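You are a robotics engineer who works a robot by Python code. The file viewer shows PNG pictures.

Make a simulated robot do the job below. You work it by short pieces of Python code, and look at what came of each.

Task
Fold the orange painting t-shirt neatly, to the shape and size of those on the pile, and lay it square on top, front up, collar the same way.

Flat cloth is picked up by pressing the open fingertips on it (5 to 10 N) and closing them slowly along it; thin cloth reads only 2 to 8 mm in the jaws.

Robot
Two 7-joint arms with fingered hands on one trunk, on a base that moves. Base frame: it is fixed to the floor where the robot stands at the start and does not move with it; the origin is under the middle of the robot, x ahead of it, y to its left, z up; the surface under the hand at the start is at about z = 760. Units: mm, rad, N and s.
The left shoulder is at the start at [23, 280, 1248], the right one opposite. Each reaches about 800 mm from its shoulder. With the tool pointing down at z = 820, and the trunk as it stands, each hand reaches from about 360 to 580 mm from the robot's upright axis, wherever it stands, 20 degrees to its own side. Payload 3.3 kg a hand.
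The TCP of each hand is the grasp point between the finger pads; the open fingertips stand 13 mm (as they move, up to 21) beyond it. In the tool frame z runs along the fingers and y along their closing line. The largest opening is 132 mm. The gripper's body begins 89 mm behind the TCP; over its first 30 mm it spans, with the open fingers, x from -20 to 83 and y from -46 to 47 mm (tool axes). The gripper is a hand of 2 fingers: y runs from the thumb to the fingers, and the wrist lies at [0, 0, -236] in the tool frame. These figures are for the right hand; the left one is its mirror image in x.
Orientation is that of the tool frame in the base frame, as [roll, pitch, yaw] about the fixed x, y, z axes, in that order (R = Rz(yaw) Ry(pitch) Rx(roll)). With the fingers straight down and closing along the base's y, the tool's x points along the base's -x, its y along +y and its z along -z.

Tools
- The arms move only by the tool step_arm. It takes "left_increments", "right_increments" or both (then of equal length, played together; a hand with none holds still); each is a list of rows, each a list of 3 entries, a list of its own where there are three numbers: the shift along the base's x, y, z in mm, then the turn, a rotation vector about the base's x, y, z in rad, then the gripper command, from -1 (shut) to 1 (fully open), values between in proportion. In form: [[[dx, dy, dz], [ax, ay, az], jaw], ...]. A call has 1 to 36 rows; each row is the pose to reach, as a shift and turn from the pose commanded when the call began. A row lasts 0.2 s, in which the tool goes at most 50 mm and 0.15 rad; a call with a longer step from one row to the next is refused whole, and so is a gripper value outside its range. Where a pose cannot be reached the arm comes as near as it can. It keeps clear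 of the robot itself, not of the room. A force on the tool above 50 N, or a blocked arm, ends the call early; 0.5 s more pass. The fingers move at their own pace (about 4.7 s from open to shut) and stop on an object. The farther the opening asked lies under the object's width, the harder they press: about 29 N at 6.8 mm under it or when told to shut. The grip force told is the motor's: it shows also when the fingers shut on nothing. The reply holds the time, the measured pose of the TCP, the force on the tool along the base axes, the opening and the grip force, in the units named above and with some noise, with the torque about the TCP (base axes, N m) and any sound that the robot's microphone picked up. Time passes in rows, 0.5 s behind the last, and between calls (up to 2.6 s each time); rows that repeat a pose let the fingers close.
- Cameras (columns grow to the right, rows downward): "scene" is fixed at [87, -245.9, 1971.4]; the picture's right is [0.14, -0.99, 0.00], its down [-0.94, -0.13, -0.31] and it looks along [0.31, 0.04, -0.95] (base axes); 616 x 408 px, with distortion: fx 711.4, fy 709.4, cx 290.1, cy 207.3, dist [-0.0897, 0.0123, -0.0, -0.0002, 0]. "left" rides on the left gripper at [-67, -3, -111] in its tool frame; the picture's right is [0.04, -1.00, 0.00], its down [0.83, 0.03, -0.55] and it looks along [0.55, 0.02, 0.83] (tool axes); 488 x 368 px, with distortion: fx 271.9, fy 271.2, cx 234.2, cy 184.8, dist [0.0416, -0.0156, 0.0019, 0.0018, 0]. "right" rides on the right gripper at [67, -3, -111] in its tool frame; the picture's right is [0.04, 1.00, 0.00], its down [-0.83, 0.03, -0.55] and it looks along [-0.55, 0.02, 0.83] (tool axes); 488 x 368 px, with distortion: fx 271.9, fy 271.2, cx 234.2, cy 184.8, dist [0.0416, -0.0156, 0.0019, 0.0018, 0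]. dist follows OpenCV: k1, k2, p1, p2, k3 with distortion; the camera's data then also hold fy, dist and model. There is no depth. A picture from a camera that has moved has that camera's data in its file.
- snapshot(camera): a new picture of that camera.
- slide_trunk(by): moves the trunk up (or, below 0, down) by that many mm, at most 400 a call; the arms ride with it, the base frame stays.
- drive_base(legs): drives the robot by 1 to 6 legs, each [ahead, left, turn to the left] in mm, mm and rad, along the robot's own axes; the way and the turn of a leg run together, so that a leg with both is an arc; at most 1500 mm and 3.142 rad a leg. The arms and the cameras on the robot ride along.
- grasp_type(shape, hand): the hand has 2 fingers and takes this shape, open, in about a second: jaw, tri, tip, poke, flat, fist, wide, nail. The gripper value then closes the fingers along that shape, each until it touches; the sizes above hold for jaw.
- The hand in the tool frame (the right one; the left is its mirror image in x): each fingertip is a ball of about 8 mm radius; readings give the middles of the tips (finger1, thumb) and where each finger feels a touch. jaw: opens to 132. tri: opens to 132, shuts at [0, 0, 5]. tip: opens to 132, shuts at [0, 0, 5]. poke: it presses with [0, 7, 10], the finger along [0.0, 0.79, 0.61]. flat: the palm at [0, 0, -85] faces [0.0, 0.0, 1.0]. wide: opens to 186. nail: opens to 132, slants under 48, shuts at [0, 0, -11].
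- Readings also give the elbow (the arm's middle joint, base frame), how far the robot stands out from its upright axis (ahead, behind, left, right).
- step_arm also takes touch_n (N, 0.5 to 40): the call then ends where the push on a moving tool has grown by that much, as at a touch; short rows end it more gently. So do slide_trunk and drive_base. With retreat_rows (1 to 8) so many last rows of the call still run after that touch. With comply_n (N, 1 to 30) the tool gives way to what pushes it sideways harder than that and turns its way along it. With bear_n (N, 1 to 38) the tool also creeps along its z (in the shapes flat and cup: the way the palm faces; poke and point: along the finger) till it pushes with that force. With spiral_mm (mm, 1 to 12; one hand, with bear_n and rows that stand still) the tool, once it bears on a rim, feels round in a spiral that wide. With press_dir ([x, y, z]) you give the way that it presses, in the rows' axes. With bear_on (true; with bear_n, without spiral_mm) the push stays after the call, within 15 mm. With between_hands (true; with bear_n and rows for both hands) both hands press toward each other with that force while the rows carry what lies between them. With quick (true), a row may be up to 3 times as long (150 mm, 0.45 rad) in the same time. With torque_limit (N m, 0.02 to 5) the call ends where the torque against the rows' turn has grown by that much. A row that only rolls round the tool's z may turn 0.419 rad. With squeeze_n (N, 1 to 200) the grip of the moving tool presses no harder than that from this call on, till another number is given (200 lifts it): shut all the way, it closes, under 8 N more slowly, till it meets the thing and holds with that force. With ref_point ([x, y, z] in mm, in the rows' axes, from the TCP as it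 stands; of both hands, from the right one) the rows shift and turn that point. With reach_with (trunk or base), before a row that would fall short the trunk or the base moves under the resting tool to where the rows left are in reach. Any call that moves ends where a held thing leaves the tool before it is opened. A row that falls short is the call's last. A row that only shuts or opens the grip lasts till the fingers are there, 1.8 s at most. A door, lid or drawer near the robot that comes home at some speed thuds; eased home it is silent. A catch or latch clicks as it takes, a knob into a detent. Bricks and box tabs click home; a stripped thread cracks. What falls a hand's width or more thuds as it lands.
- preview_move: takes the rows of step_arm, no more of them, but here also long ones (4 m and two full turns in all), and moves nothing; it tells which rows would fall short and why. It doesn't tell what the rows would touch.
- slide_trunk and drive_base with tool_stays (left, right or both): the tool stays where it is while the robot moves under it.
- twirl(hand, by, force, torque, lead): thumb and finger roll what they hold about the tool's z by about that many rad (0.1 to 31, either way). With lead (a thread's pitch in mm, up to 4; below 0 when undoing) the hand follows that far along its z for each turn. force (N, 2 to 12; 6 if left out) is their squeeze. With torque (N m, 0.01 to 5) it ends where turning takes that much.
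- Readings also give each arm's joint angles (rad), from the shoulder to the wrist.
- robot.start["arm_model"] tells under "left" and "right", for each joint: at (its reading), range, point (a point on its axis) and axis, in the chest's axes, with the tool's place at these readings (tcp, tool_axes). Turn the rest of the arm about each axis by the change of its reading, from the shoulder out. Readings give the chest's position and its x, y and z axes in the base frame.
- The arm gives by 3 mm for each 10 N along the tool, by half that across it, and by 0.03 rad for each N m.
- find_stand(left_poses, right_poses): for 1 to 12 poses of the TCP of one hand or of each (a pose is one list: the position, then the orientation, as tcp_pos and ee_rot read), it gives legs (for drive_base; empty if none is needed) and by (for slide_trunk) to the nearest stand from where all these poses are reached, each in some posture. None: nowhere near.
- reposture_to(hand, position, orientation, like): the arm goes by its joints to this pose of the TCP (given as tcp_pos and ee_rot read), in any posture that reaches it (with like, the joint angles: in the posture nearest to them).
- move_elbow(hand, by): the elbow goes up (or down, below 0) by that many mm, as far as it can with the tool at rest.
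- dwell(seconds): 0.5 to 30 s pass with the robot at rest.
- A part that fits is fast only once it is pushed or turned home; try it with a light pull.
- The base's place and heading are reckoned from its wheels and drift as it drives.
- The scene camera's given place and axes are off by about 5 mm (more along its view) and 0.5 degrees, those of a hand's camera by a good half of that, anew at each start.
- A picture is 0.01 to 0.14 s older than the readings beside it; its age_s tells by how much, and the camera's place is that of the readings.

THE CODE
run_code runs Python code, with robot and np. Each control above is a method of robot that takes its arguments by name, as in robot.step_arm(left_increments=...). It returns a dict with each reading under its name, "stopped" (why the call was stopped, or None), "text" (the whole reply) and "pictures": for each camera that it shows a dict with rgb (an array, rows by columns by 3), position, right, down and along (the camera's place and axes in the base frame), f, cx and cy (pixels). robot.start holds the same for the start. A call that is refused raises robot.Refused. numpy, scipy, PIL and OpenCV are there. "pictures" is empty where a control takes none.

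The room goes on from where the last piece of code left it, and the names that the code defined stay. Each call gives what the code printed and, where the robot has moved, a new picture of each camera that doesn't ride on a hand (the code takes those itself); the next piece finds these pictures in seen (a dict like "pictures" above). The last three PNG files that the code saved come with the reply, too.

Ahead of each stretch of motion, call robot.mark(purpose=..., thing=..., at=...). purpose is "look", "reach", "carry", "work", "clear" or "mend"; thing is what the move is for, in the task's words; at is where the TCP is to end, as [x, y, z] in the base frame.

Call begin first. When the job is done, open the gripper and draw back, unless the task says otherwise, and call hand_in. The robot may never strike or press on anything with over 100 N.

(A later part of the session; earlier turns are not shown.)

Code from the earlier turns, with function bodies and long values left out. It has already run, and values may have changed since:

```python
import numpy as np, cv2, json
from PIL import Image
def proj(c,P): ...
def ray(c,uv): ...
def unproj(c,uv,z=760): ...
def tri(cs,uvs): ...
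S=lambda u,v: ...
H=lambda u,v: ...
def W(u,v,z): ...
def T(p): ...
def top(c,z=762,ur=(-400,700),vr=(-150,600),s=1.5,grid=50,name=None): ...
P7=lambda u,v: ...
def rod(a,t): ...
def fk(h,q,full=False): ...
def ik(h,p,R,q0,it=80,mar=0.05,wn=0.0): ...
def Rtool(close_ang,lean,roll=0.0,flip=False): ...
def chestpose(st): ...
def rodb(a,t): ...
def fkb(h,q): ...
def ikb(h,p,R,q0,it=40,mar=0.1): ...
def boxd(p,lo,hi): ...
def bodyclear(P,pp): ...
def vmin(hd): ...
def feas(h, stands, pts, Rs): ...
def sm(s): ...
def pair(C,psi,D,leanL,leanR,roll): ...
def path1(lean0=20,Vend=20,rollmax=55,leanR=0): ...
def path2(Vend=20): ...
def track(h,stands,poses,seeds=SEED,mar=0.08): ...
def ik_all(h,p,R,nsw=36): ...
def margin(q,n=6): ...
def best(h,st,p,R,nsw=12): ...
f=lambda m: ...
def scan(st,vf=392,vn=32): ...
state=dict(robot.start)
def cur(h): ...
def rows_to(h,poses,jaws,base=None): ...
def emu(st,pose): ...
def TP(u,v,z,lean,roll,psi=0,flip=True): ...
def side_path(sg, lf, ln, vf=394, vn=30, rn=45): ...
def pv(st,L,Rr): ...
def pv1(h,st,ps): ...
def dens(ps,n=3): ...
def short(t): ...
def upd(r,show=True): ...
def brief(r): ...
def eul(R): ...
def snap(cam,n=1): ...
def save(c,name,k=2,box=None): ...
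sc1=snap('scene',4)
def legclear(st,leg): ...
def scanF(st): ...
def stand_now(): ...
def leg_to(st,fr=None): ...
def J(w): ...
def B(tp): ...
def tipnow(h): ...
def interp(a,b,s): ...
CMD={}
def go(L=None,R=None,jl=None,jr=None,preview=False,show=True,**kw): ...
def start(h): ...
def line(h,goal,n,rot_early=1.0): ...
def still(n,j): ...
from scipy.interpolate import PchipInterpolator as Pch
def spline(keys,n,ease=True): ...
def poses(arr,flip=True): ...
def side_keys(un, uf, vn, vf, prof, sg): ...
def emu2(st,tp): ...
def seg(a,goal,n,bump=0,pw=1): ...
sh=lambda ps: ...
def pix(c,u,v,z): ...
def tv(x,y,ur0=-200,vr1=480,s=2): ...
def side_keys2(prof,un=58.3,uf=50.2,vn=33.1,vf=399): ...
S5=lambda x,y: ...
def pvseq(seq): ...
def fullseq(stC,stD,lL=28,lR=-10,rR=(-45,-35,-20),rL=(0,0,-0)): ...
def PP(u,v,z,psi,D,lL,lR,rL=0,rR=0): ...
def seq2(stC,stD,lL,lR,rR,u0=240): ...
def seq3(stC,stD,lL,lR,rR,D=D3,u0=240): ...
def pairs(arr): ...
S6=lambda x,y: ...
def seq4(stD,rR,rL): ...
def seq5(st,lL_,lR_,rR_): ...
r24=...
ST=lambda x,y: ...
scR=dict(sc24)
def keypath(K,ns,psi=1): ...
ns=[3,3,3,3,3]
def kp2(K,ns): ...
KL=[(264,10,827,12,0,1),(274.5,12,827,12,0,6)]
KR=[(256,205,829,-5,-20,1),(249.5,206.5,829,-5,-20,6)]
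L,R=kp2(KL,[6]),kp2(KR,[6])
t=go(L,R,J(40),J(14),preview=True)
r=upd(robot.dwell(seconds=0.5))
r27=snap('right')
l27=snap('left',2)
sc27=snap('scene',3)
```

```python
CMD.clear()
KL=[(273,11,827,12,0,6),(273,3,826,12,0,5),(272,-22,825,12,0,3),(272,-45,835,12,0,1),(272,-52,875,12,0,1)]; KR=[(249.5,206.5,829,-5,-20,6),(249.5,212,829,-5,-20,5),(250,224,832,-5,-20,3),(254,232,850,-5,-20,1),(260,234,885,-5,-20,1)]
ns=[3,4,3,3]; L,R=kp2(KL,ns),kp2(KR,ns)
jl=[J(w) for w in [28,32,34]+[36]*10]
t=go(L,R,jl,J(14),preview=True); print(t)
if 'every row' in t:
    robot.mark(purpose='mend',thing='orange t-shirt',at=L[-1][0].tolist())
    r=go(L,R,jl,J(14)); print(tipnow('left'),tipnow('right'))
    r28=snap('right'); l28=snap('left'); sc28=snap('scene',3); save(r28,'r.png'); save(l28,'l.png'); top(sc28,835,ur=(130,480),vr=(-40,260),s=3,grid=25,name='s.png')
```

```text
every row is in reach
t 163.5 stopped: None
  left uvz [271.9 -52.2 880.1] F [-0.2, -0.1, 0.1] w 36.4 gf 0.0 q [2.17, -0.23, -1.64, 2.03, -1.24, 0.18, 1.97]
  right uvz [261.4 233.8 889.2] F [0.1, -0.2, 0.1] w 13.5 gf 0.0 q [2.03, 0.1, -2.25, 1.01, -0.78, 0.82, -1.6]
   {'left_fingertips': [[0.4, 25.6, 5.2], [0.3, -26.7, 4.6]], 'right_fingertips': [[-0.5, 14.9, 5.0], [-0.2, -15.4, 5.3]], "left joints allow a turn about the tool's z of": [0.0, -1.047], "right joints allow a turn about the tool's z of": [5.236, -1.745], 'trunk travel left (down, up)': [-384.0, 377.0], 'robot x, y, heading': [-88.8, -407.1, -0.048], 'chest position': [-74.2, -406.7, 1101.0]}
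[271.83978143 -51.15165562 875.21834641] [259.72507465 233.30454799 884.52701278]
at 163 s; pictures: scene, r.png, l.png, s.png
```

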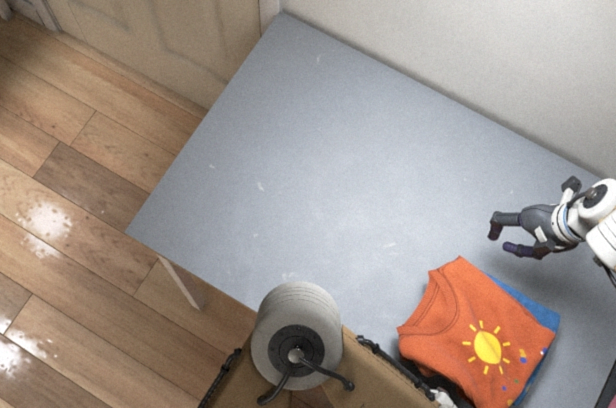

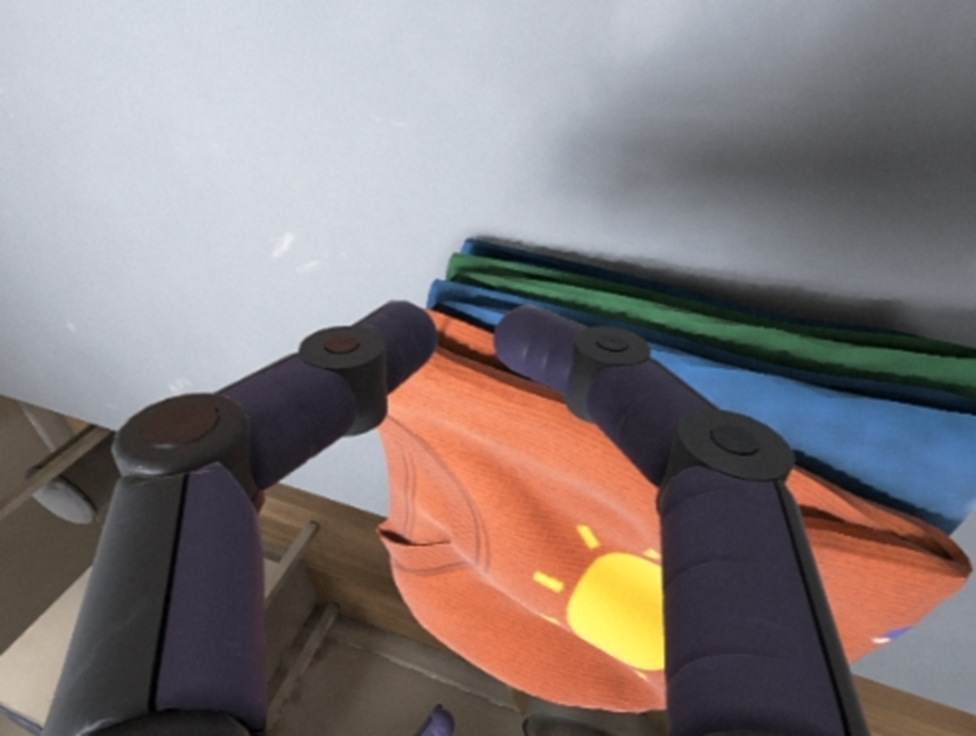

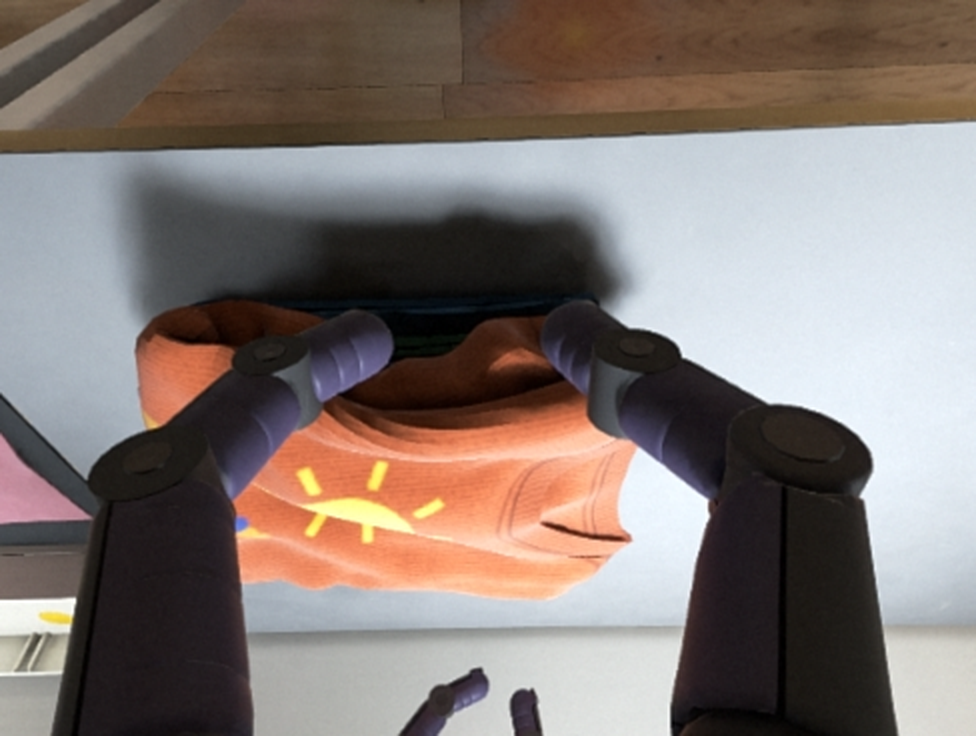

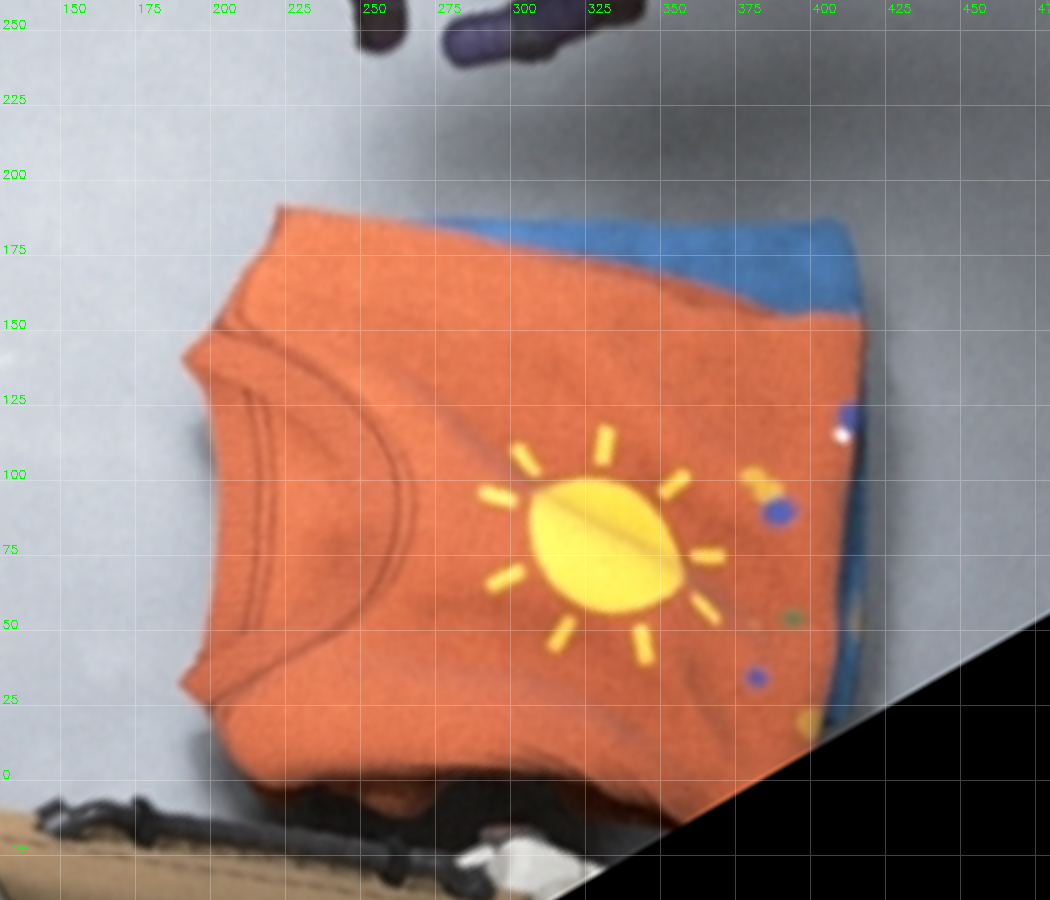

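```python
sc28=snap('scene',6); r28=snap('right',2); l28=snap('left',2)
a=top(sc1,813,ur=(170,460),vr=(-40,230),s=2.6,grid=25); b=top(sc28,813,ur=(170,460),vr=(-40,230),s=2.6,grid=25); Image.fromarray(np.hstack([a,b])).save('cmp.png')
Image.fromarray(l28['rgb'][135:310,55:335]).resize((1680,1050),Image.BICUBIC).point(lambda x:255*(x/255)**.6).save('l.png')
FT={'collar far':[(l28,(632,540)),(r28,(378,425))],'ray left':[(l28,(425,536)),(r28,(547,581))],'ray far':[(l28,(366,534)),(r28,(655,553))]}
for k,(c,a,s) in {'collar near':(r28,(377,529),(179,684)),'collar far':(l28,(632,540),(182,358)),'ray left':(r28,(547,581),(497,496)),'ray farleft':(r28,(587,536),(526,459)),'ray nearleft':(l28,(429,508),(507,579)),'ray near':(l28,(379,476),(561,634)),'ray near2':(l28,(310,481),(645,644)),'bluewhite':(r28,(880,640),(842,435)),'far corner':(r28,(970,573),(862,320))}.items():
    p,e=tri([c,scR],[H(*a),pix(sc28,130+s[0]/3,260-s[1]/3,835)]); print(k,T(p).round(1),np.round(e,1))
for nm,c,pts in(('r24',r24,[(460,248),(444,263)]),('r28',r28,[(465,240),(452,255)])): print(nm,T(unproj(c,[H(*pts[0])],762)).round(1),T(unproj(c,[H(*pts[1])],780)).round(1))
```

```text
collar near [185.5  37.4 825.2] [0.1 0.1]
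collar far [185.6 144.8 831.9] [0.6 0.6]
ray left [288.1  92.9 854.8] [0. 0.]
ray farleft [300.  109.5 838.4] [0.2 0.2]
ray nearleft [290.9  65.6 855.5] [0.4 0.4]
ray near [310.   48.8 850. ] [0.1 0.1]
ray near2 [336.6  44.6 854.3] [0.1 0.1]
bluewhite [403.7 115.5 846.3] [0.5 0.5]
far corner [412.  155.4 840.6] [0.7 0.7]
r24 [[215.  197.2 762. ]] [[214.2 197.9 780. ]]
r28 [[213.2 197.3 762. ]] [[213.7 198.  780. ]]
at 163 s; pictures: cmp.png, l.png
```

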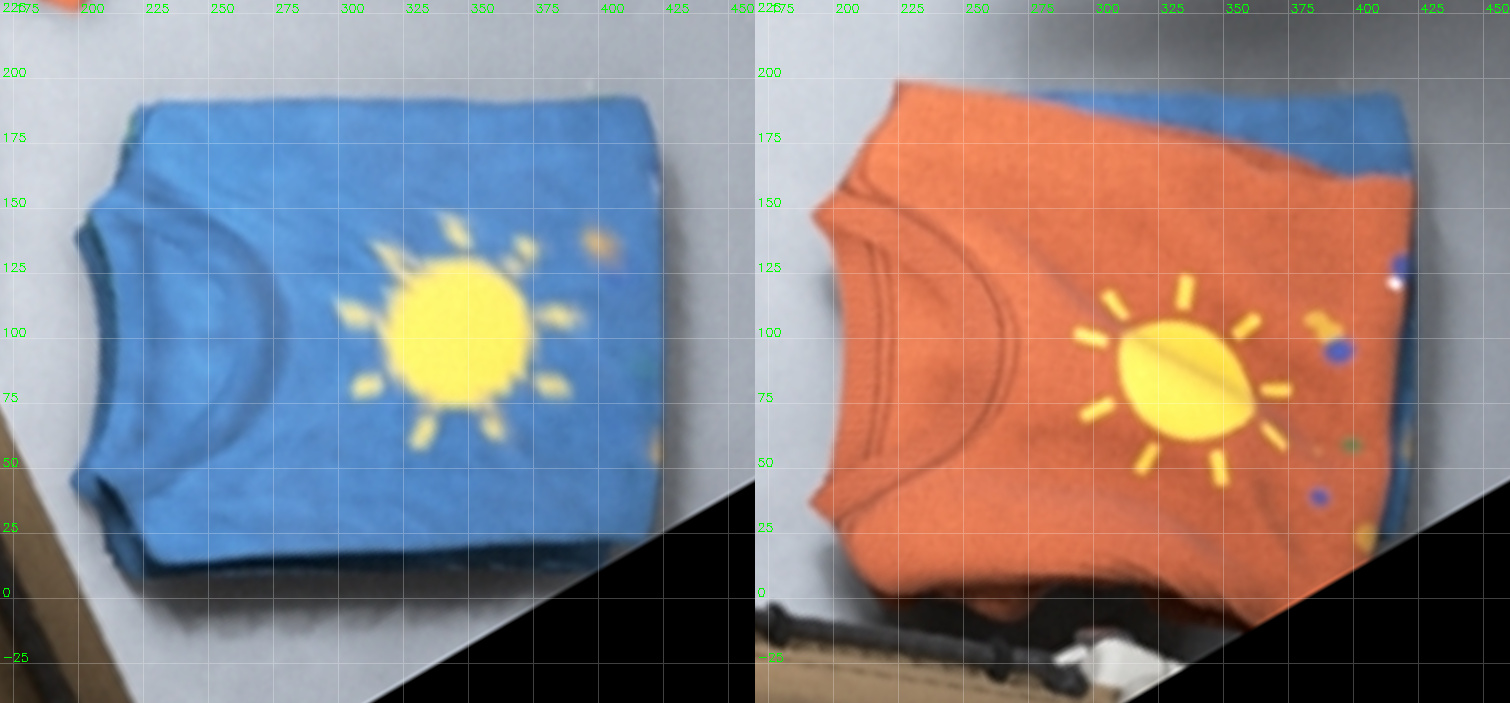

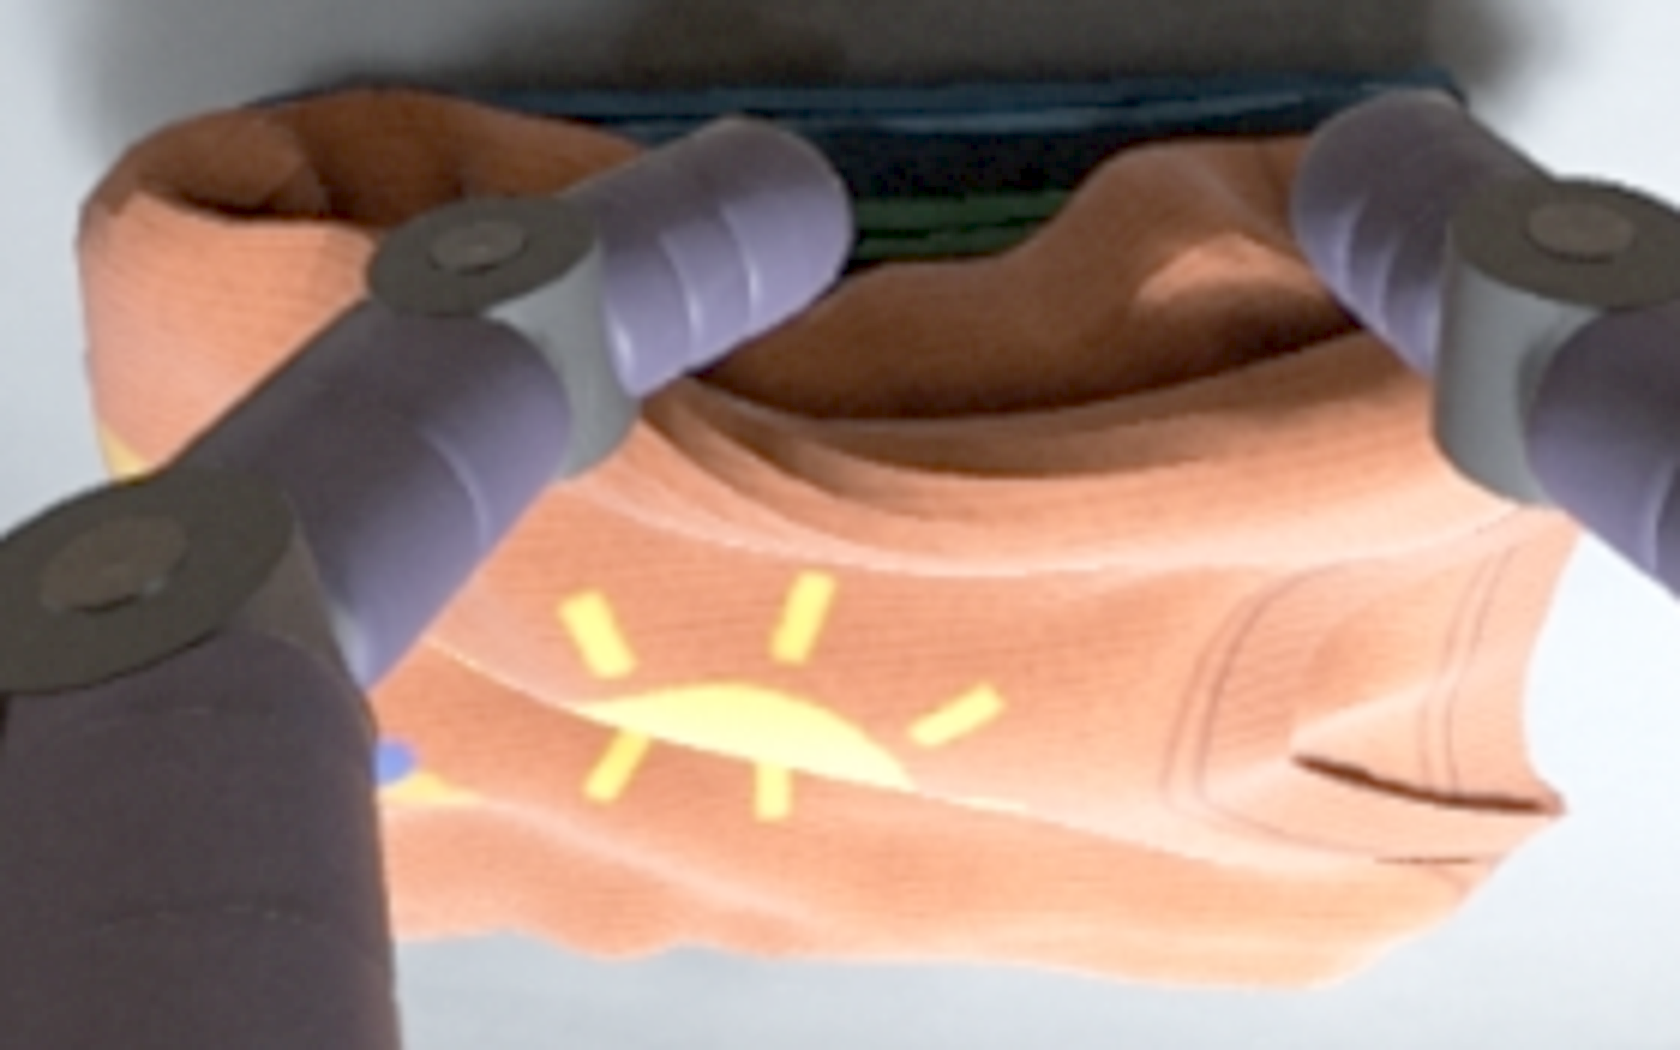

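```python
cs=snap('scene',4); cl=snap('left',3); cr=snap('right',3)
for k in('position','right','down','along'): print(k,cs[k],scR[k])
c=dict(scR); c['rgb']=cs['rgb']
top(c,835,(130,500),(-90,260),2.6,25,'a.png')
save(cl,'b.png'); save(cr,'c.png')
print(tipnow('left'),tipnow('right'),stand_now())
```

```text
position [  87.  -245.9 1971.4] [  91.98753655 -242.94452782 1971.4       ]
right [ 0.1384 -0.9904  0.    ] [ 0.1384 -0.9904  0.    ]
down [-0.9401 -0.1314 -0.3146] [-0.9401 -0.1314 -0.3146]
along [ 0.3116  0.0436 -0.9492] [ 0.3116  0.0436 -0.9492]
[271.83978143 -51.15165562 875.21834641] [259.72507465 233.30454799 884.52701278] (np.float64(350.0634167214457), np.float64(-303.176688208885), np.float64(0.3516803987067015), -146.20000000000005)
at 163 s; pictures: a.png, b.png, c.png
```

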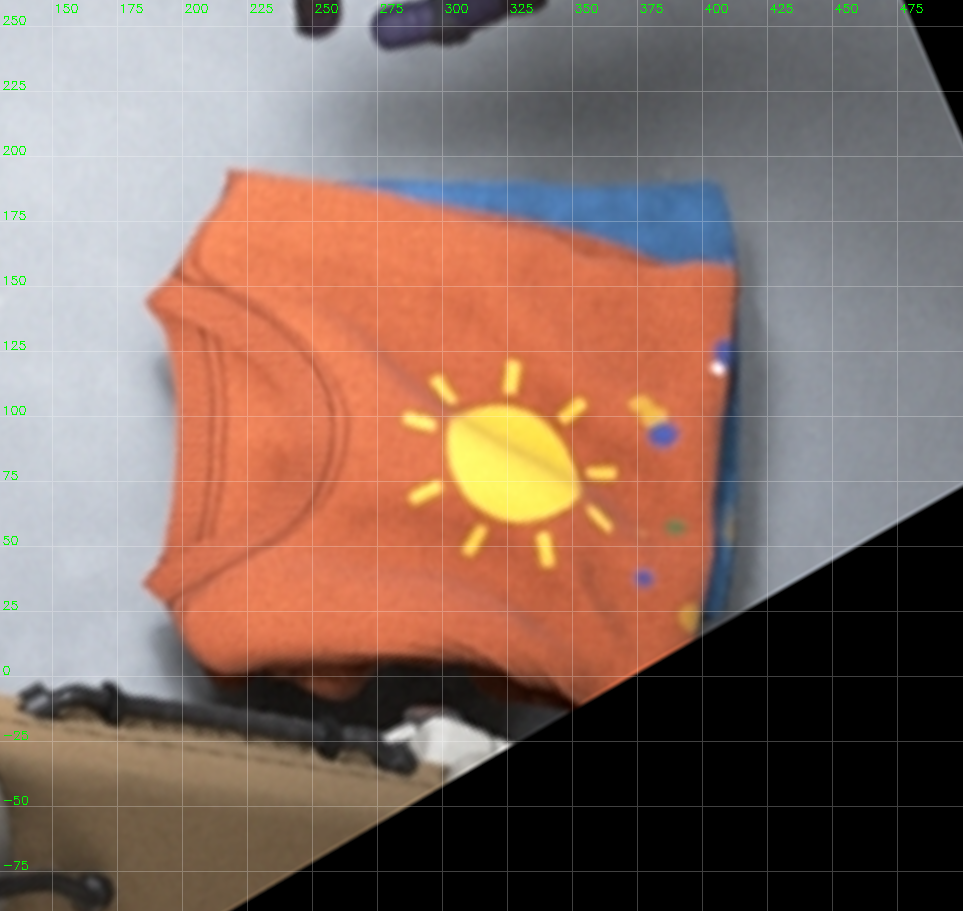

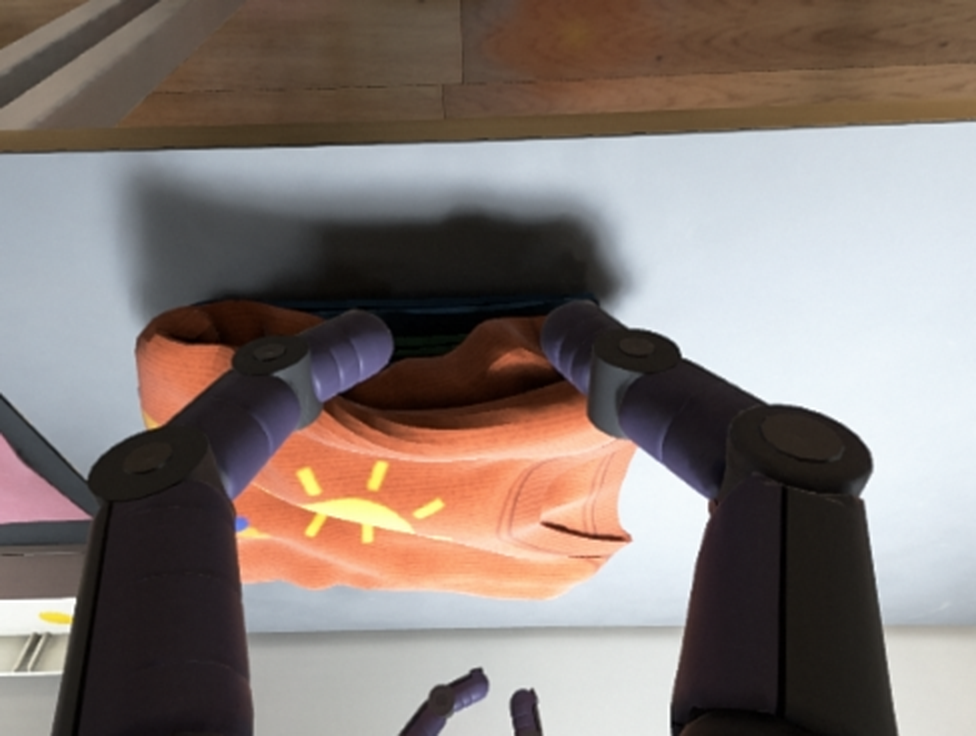

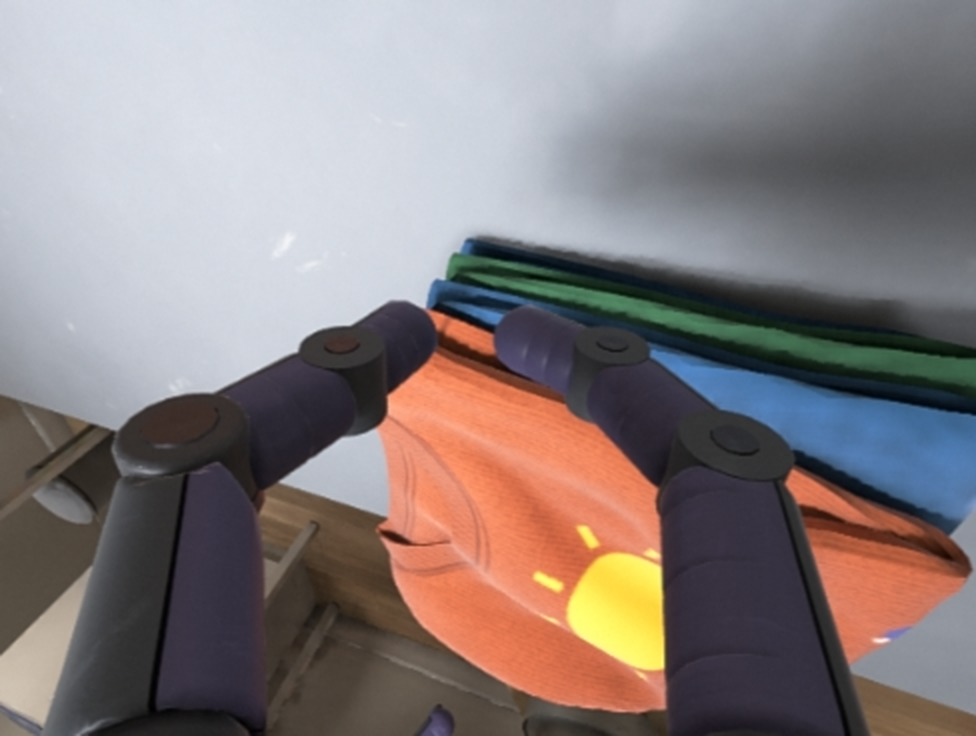

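```python
def gam(c,g=.5):
    d=dict(c); d['rgb']=(255*(c['rgb']/255.)**g).astype(np.uint8); return d
cl=snap('left',8)
save(gam(cl,.55),'a.png',4,(50,130,340,310))
save(gam(cs,.6),'b.png',5,(400,130,616,340))
save(cs,'c.png',2)
```

```text
at 163 s; pictures: a.png, b.png, c.png
```

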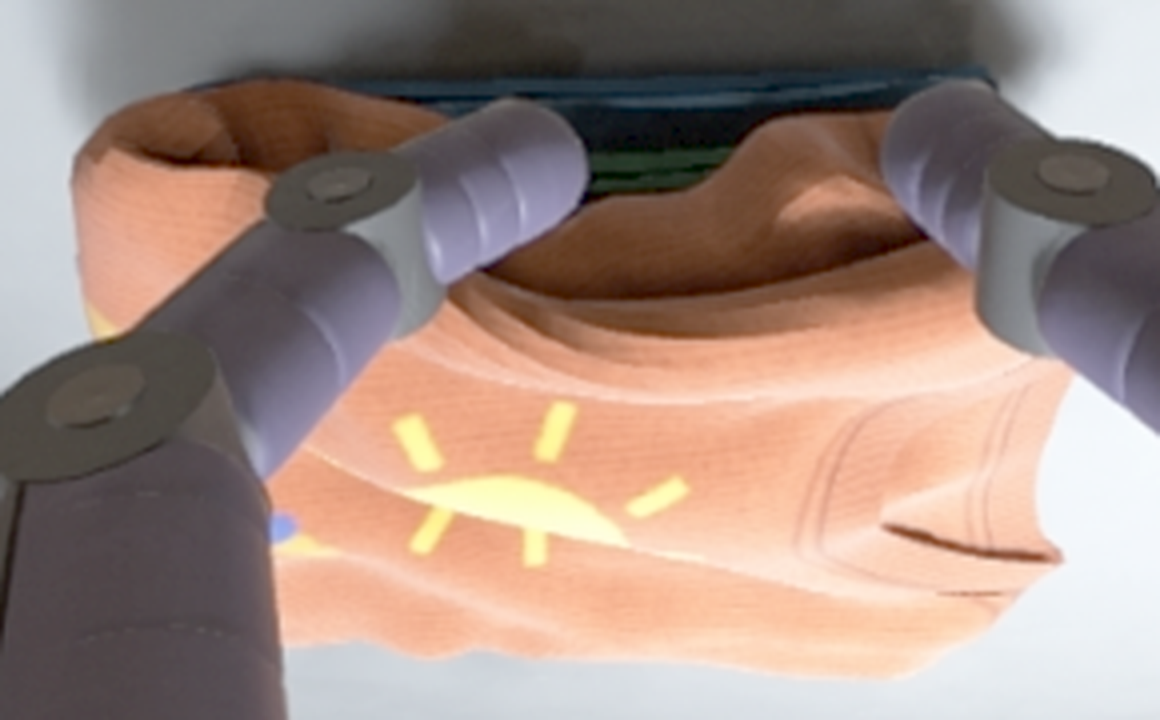

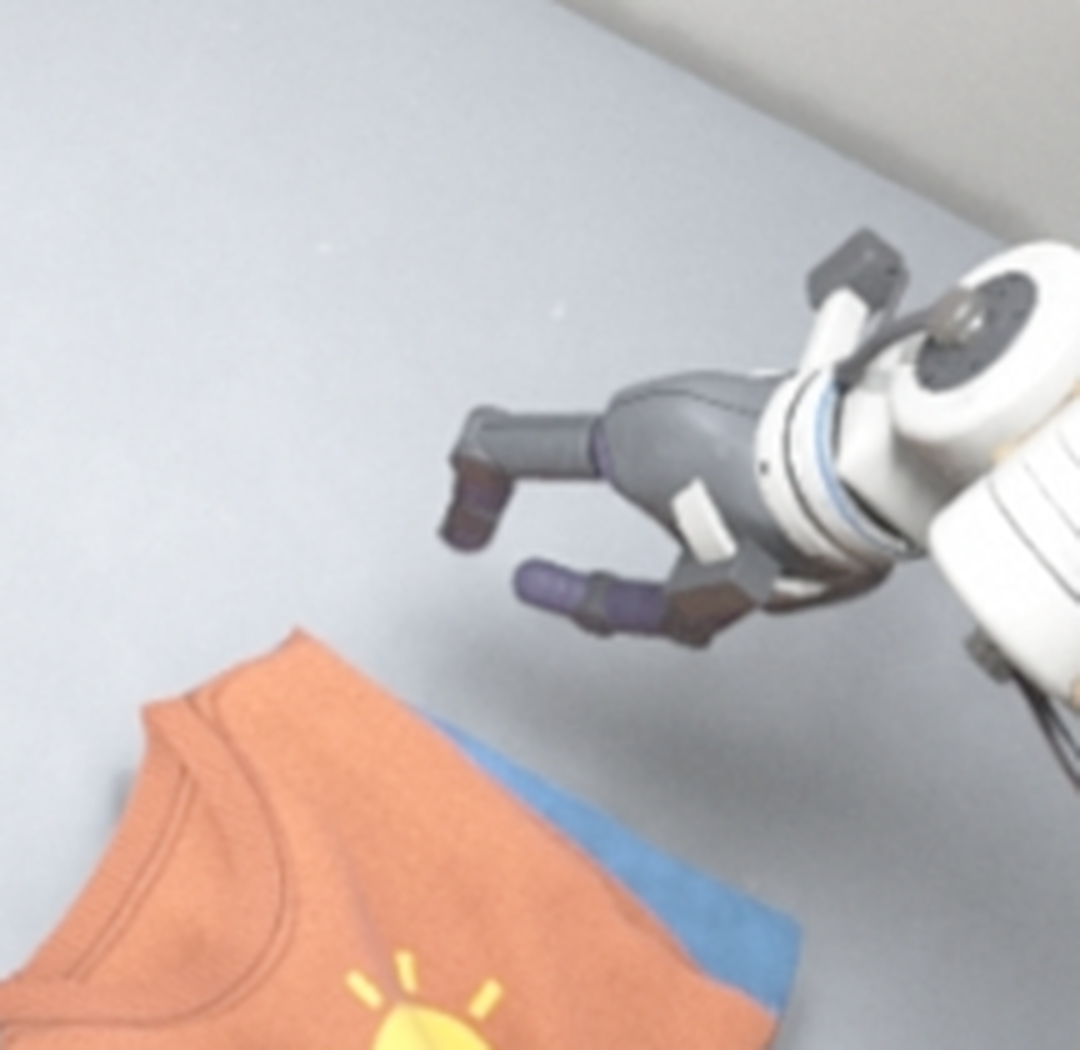

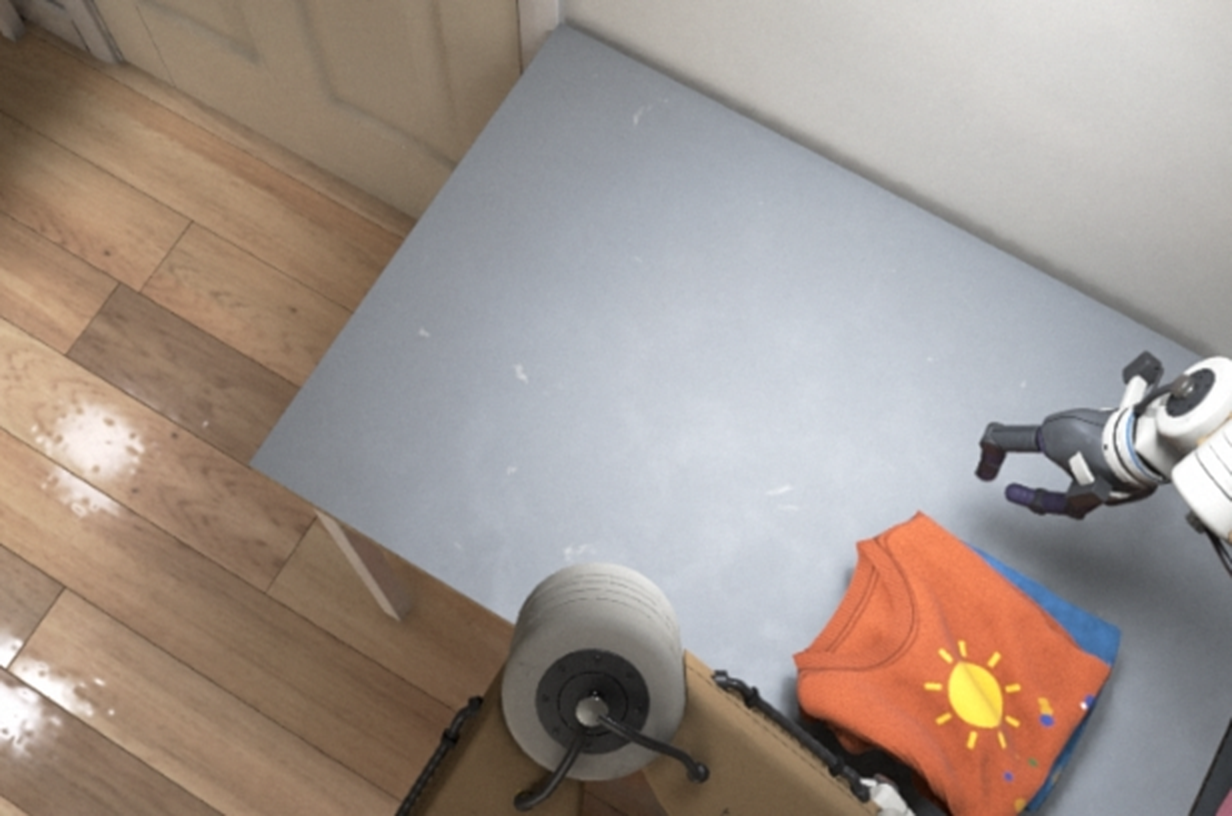

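```python
c0=dict(scR); c0['rgb']=sc1['rgb']
a=top(c0,811,(150,470),(-50,240),2.4,25)
c=dict(scR); c['rgb']=cs['rgb']
b=top(c,838,(150,470),(-50,240),2.4,25)
Image.fromarray(np.hstack([a,b])).save('a.png')
print(state['left_joint angles'],state['right_joint angles'])
print(state["left joints allow a turn about the tool's z of"],state["right joints allow a turn about the tool's z of"])
```

```text
[2.171, -0.227, -1.635, 2.033, -1.244, 0.178, 1.967] [2.03, 0.105, -2.253, 1.014, -0.782, 0.822, -1.599]
[0.0, -1.047] [5.236, -1.745]
at 163 s; pictures: a.png
```

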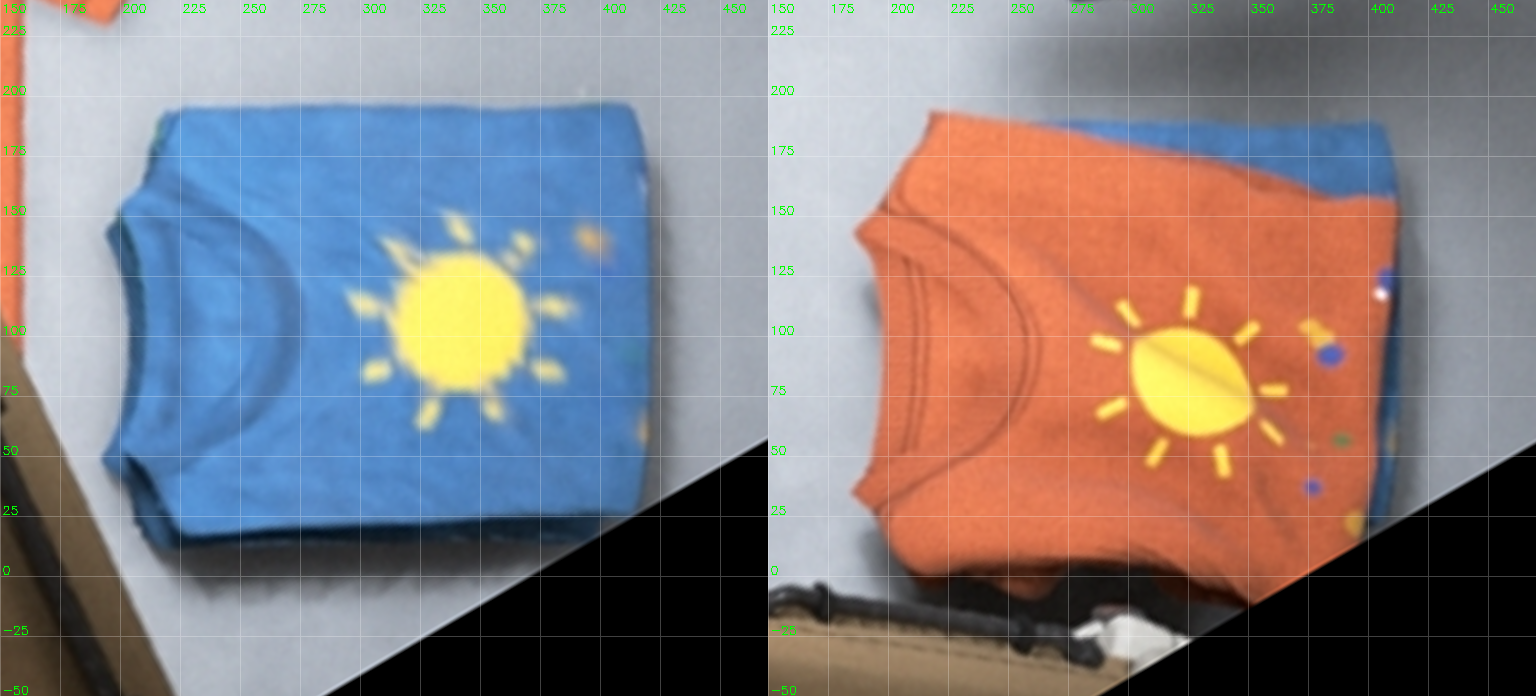

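```python
def pv1(h,goal,n=14):
    ps=line(h,B(goal),n)
    t=go(ps if h=='left' else None,ps if h=='right' else None,.3,.3,preview=True)
    return t
for psi in(0,-30,-60,-90,30,60,90):
  for (u,v,lean,roll) in((240,45,12,0),(240,85,12,0)):
    print('L',psi,u,v,pv1('left',TP(u,v,835,lean if psi==0 else 0,roll,psi,False))[:260].replace('\n',' | '))
for psi in(-97,-83,83):
    print('R',psi,pv1('right',TP(383,85,835,0,0,psi,False),18)[:260].replace('\n',' | '))
```

```text
L 0 240 45 every row is in reach
L 0 240 85 every row is in reach
L -30 240 45 every row is in reach
L -30 240 85 left hand would fall short: row 10, 11, 12, 13, 14 (row 10: the arm would meet the robot's body; short by 6.0 mm and 0.017 rad; the last pose is in reach with the trunk moved by -300.0 mm; with reach_with the robot looks for a place from which the rows are in 
L -60 240 45 every row is in reach
L -60 240 85 left hand would fall short: row 11, 12, 13, 14 (row 11: the arm would meet the robot's body; short by 12.0 mm and 0.087 rad; the last pose is in reach with the trunk moved by -300.0 mm; with reach_with the robot looks for a place from which the rows are in rea
L -90 240 45 left hand would fall short: row 13 (row 13: the arm would meet the robot's body; short by 4.0 mm and 0.052 rad; another posture of the arm reaches the last pose; with reach_with the robot looks for a place from which the rows are in reach)
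L -90 240 85 left hand would fall short: row 11, 12, 13, 14 (row 11: the arm would meet the robot's body; short by 12.0 mm and 0.122 rad; the last pose is in reach with the trunk moved by -300.0 mm; with reach_with the robot looks for a place from which the rows are in rea
L 30 240 45 every row is in reach
L 30 240 85 left hand would fall short: row 10, 11, 12, 13, 14 (row 10: the arm would meet the robot's body; short by 14.0 mm and 0.052 rad; the last pose is in reach with the trunk moved by -300.0 mm; with reach_with the robot looks for a place from which the rows are in
L 60 240 45 every row is in reach
L 60 240 85 left hand would fall short: row 9, 10, 11, 12, 13, 14 (row 9: the arm would meet the robot's body; short by 14.0 mm and 0.105 rad; the last pose is in reach with the trunk moved by -300.0 mm; with reach_with the robot looks for a place from which the rows are 
L 90 240 45 every row is in reach
L 90 240 85 left hand would fall short: row 8, 9, 10, 11, 12, 13, 14 (row 8: the arm would meet the robot's body; short by 7.0 mm and 0.07 rad; the last pose is in reach with the trunk moved by -300.0 mm; with reach_with the robot looks for a place from which the rows are
R -97 every row is in reach
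R -83 every row is in reach
R 83 every row is in reach
at 163 s; pictures: scene
```

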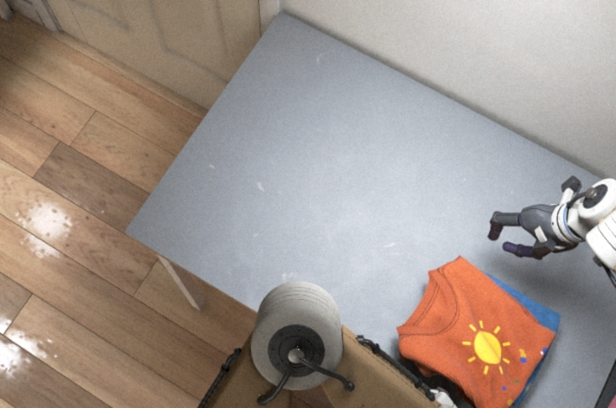

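```python
for psi in(-90,-70):
  for (u,v,lean,roll) in((232,82,15,0),(244,95,15,0),(244,95,25,0),(244,95,32,0)):
    print('L',psi,u,v,lean,pv1('left',TP(u,v,835,lean,roll,psi,False),16)[:200].replace('\n',' | '))
```

```text
L -90 232 82 15 every row is in reach
L -90 244 95 15 every row is in reach
L -90 244 95 25 every row is in reach
L -90 244 95 32 every row is in reach
L -70 232 82 15 every row is in reach
L -70 244 95 15 every row is in reach
L -70 244 95 25 every row is in reach
L -70 244 95 32 every row is in reach
at 163 s; pictures: scene
```

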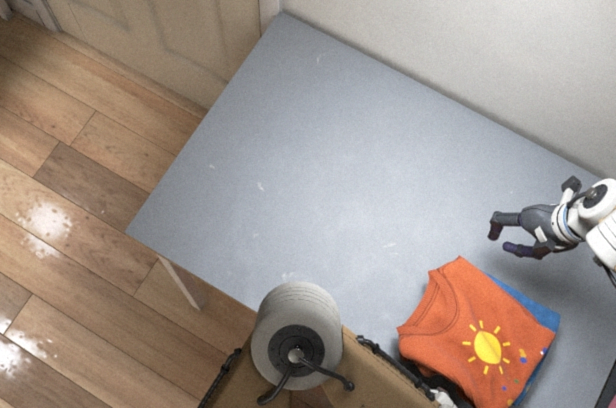

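```python
CMD.clear()
tl=tipnow('left'); tr=tipnow('right')
L=kp2([(*tl,12,0,1),(252,25,893,15,0,-48),(236,88,880,17,0,-87),(235,94,866,17,0,-90)],[8,7,4])
R=kp2([(*tr,-5,-20,1),(322,170,897,-3,-10,-48),(377,93,880,0,0,-93),(380.5,86,866,0,0,-97)],[8,7,4])
t=go(L,R,J(104),J(73),preview=True); print(t)
if 'fall short' not in t:
    robot.mark(purpose='mend',thing='orange t-shirt',at=list(map(float,R[-1][0])))
    r=go(L,R,J(104),J(73))
    print(state['left_fingertips'],state['right_fingertips'])
    cl=snap('left',2); cr=snap('right',2); save(cl,'b.png'); save(cr,'c.png')
```

```text
every row is in reach
t 167.6 stopped: None
  left uvz [233.5  94.4 870.9] F [-0.3, -0.1, 0.0] w 102.0 gf 0.0 q [2.08, -0.12, -2.1, 1.28, -0.78, 0.7, -0.29]
  right uvz [380.3  86.2 871.1] F [0.0, 0.0, 0.8] w 72.5 gf 0.1 q [2.14, 0.34, -1.93, 1.97, -1.22, 0.37, 0.52]
   {'left_fingertips': [[-0.3, 59.1, 4.9], [0.1, -60.9, 4.6]], 'right_fingertips': [[-0.6, 43.8, 5.0], [0.6, -45.8, 4.5]], "left joints allow a turn about the tool's z of": [1.92, -3.665], "right joints allow a turn about the tool's z of": [2.443, -3.665], 'trunk travel left (down, up)': [-384.0, 377.0], 'robot x, y, heading': [-88.8, -407.1, -0.048], 'chest position': [-73.7, -406.7, 1101.2]}
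[[-0.3, 59.1, 4.9], [0.1, -60.9, 4.6]] [[-0.6, 43.8, 5.0], [0.6, -45.8, 4.5]]
at 168 s; pictures: scene, b.png, c.png
```

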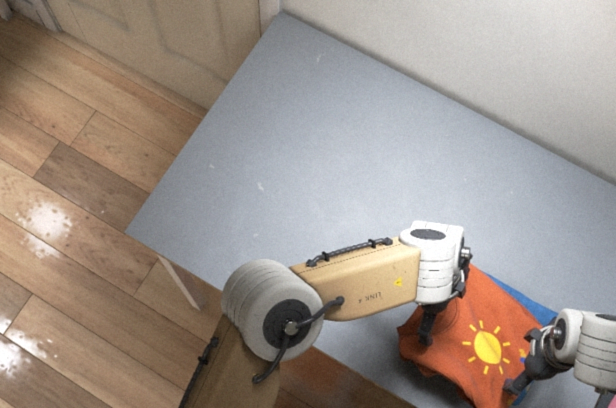

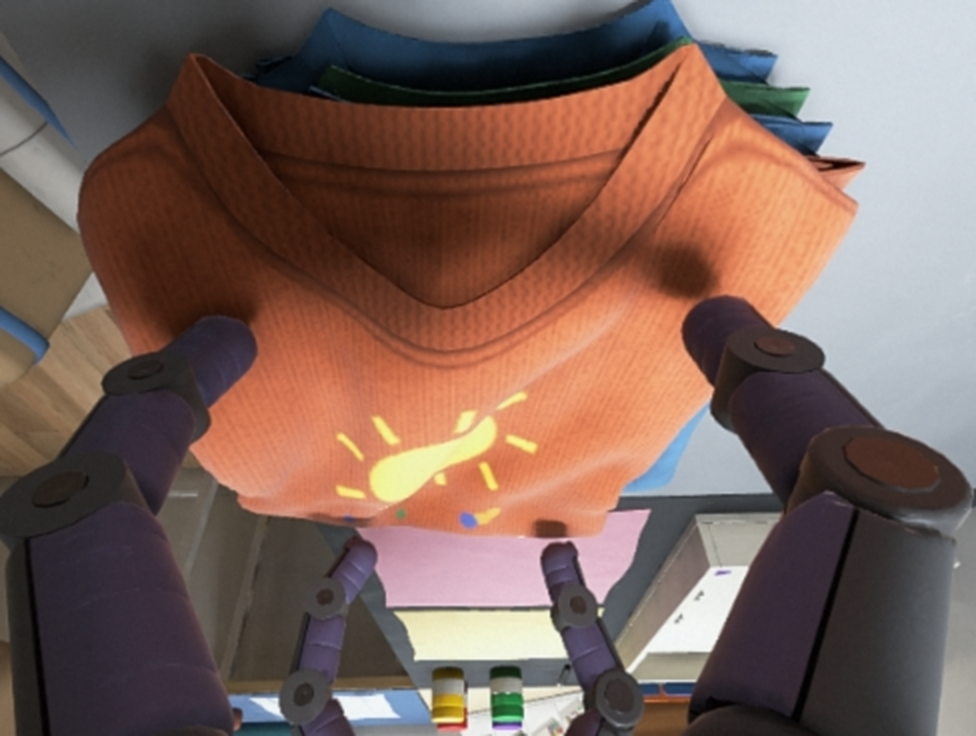

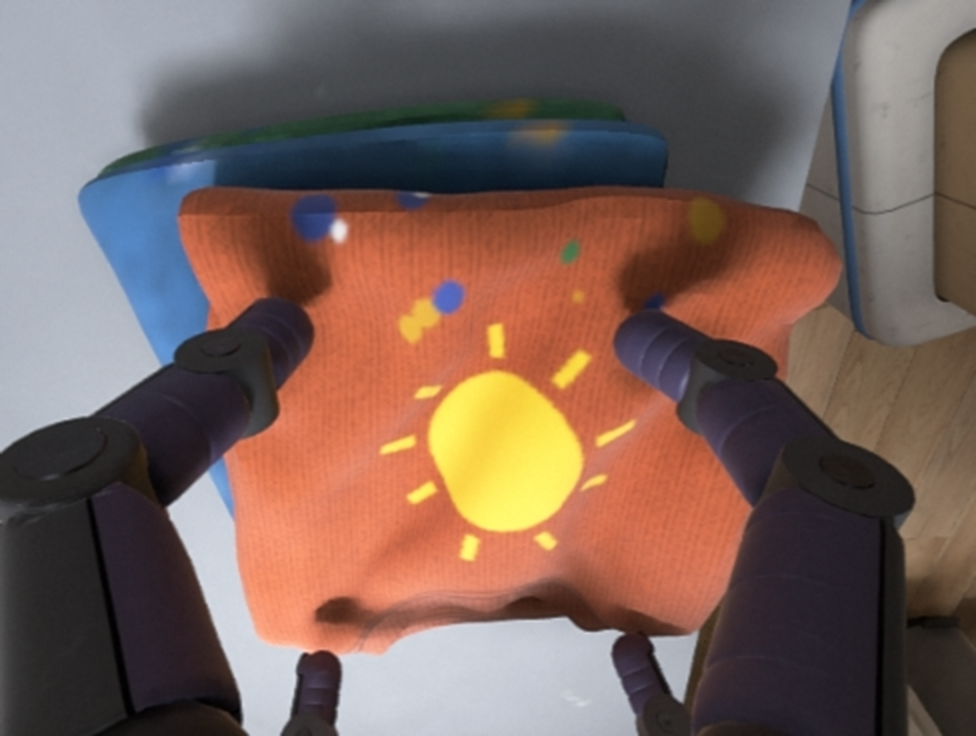

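```python
cl0,cr0=cl,cr
robot.mark(purpose='mend',thing='orange t-shirt',at=list(map(float,W(380.5,86,842))))
dz=[-5,-11,-16,-19,-20,-20,-20,-20,-20,-20]
r=upd(robot.step_arm(left_increments=[[[0,0,z],[0,0,0],J(104)] for z in dz],right_increments=[[[0,0,z],[0,0,0],J(73)] for z in dz],bear_n=3,press_dir=[0,0,-1]))
CMD.clear()
print(r['text'][:600]); print(tipnow('left'),tipnow('right'),state.get('left_touch'),state.get('right_touch'))
cl=snap('left',2); cr=snap('right',2); save(cl,'b.png'); save(cr,'c.png')
```

```text
t 170.1 stopped: None
  left uvz [233.6  94.4 843.4] F [-0.3, -0.2, 2.1] w 103.6 gf 0.1 q [2.02, -0.13, -2.13, 1.28, -0.76, 0.64, -0.3]
  right uvz [380.6  86.1 854.6] F [0.1, -0.1, 0.8] w 72.5 gf 0.1 q [2.1, 0.34, -1.95, 1.98, -1.2, 0.32, 0.52]
   {'left_mean force': [-0.37, 0.01, 1.51], 'left_fingertips': [[-0.3, 59.1, 4.9], [-0.2, -61.3, 4.3]], 'right_mean force': [0.09, -0.03, 0.88], 'right_fingertips': [[-0.6, 43.8, 5.0], [0.6, -45.8, 4.5]], "left joints allow a turn about the tool's z of": [1.92, -3.665], "right joints allow a turn about the tool's z of": [2.443, -3.665], 'trunk travel left (down, up)': [-384.0, 377.0], 'robot x, y, heading': [-88.8, -407.1, -0.048], 'chest position': [-73.8, -406.7, 1101.2]}
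time: 170.1
left_tcp_pos: [322.8, -454.5, 843.4]
left_ee_rot: [-3.14, -0.295, -1.969]
left_force: [-0.3, -0.2, 2.1]
left_mean force: [-0.37, 0.01, 1.51]
left_ft_torque: [-0.01, -0.03, 0.02]
left_grip_width: 103.6
left_finger_force: 0.1
left_shape: jaw
left_fingertips: [[-0.3, 59.1, 4.9], [-0.2, -61.3, 4.3]]
left_joint angles: [2.016, -0.129, -2.126, 1.279, -0.757, 0.644, -0.302]
left_elbow: [222.0, -202.0, 1194.0]
right_tcp_pos: [257.9, -586.7, 854.6]
right_ee_rot: [3.138, 0.0, -2.093]
right_force: [0.1, -0.1, 0.8]
right_mean force: [0.09, -0.03, 0.88]
right_ft_torque: [0.01, 0.0, 0.0]
right_g
[235.01787113  94.43780993 838.61599536] [380.59684664  86.06712478 849.60003227] [None, [5.7, -9.7, 12.4]] [[-6.0, 13.2, 13.9], None]
at 170 s; pictures: scene, b.png, c.png
```

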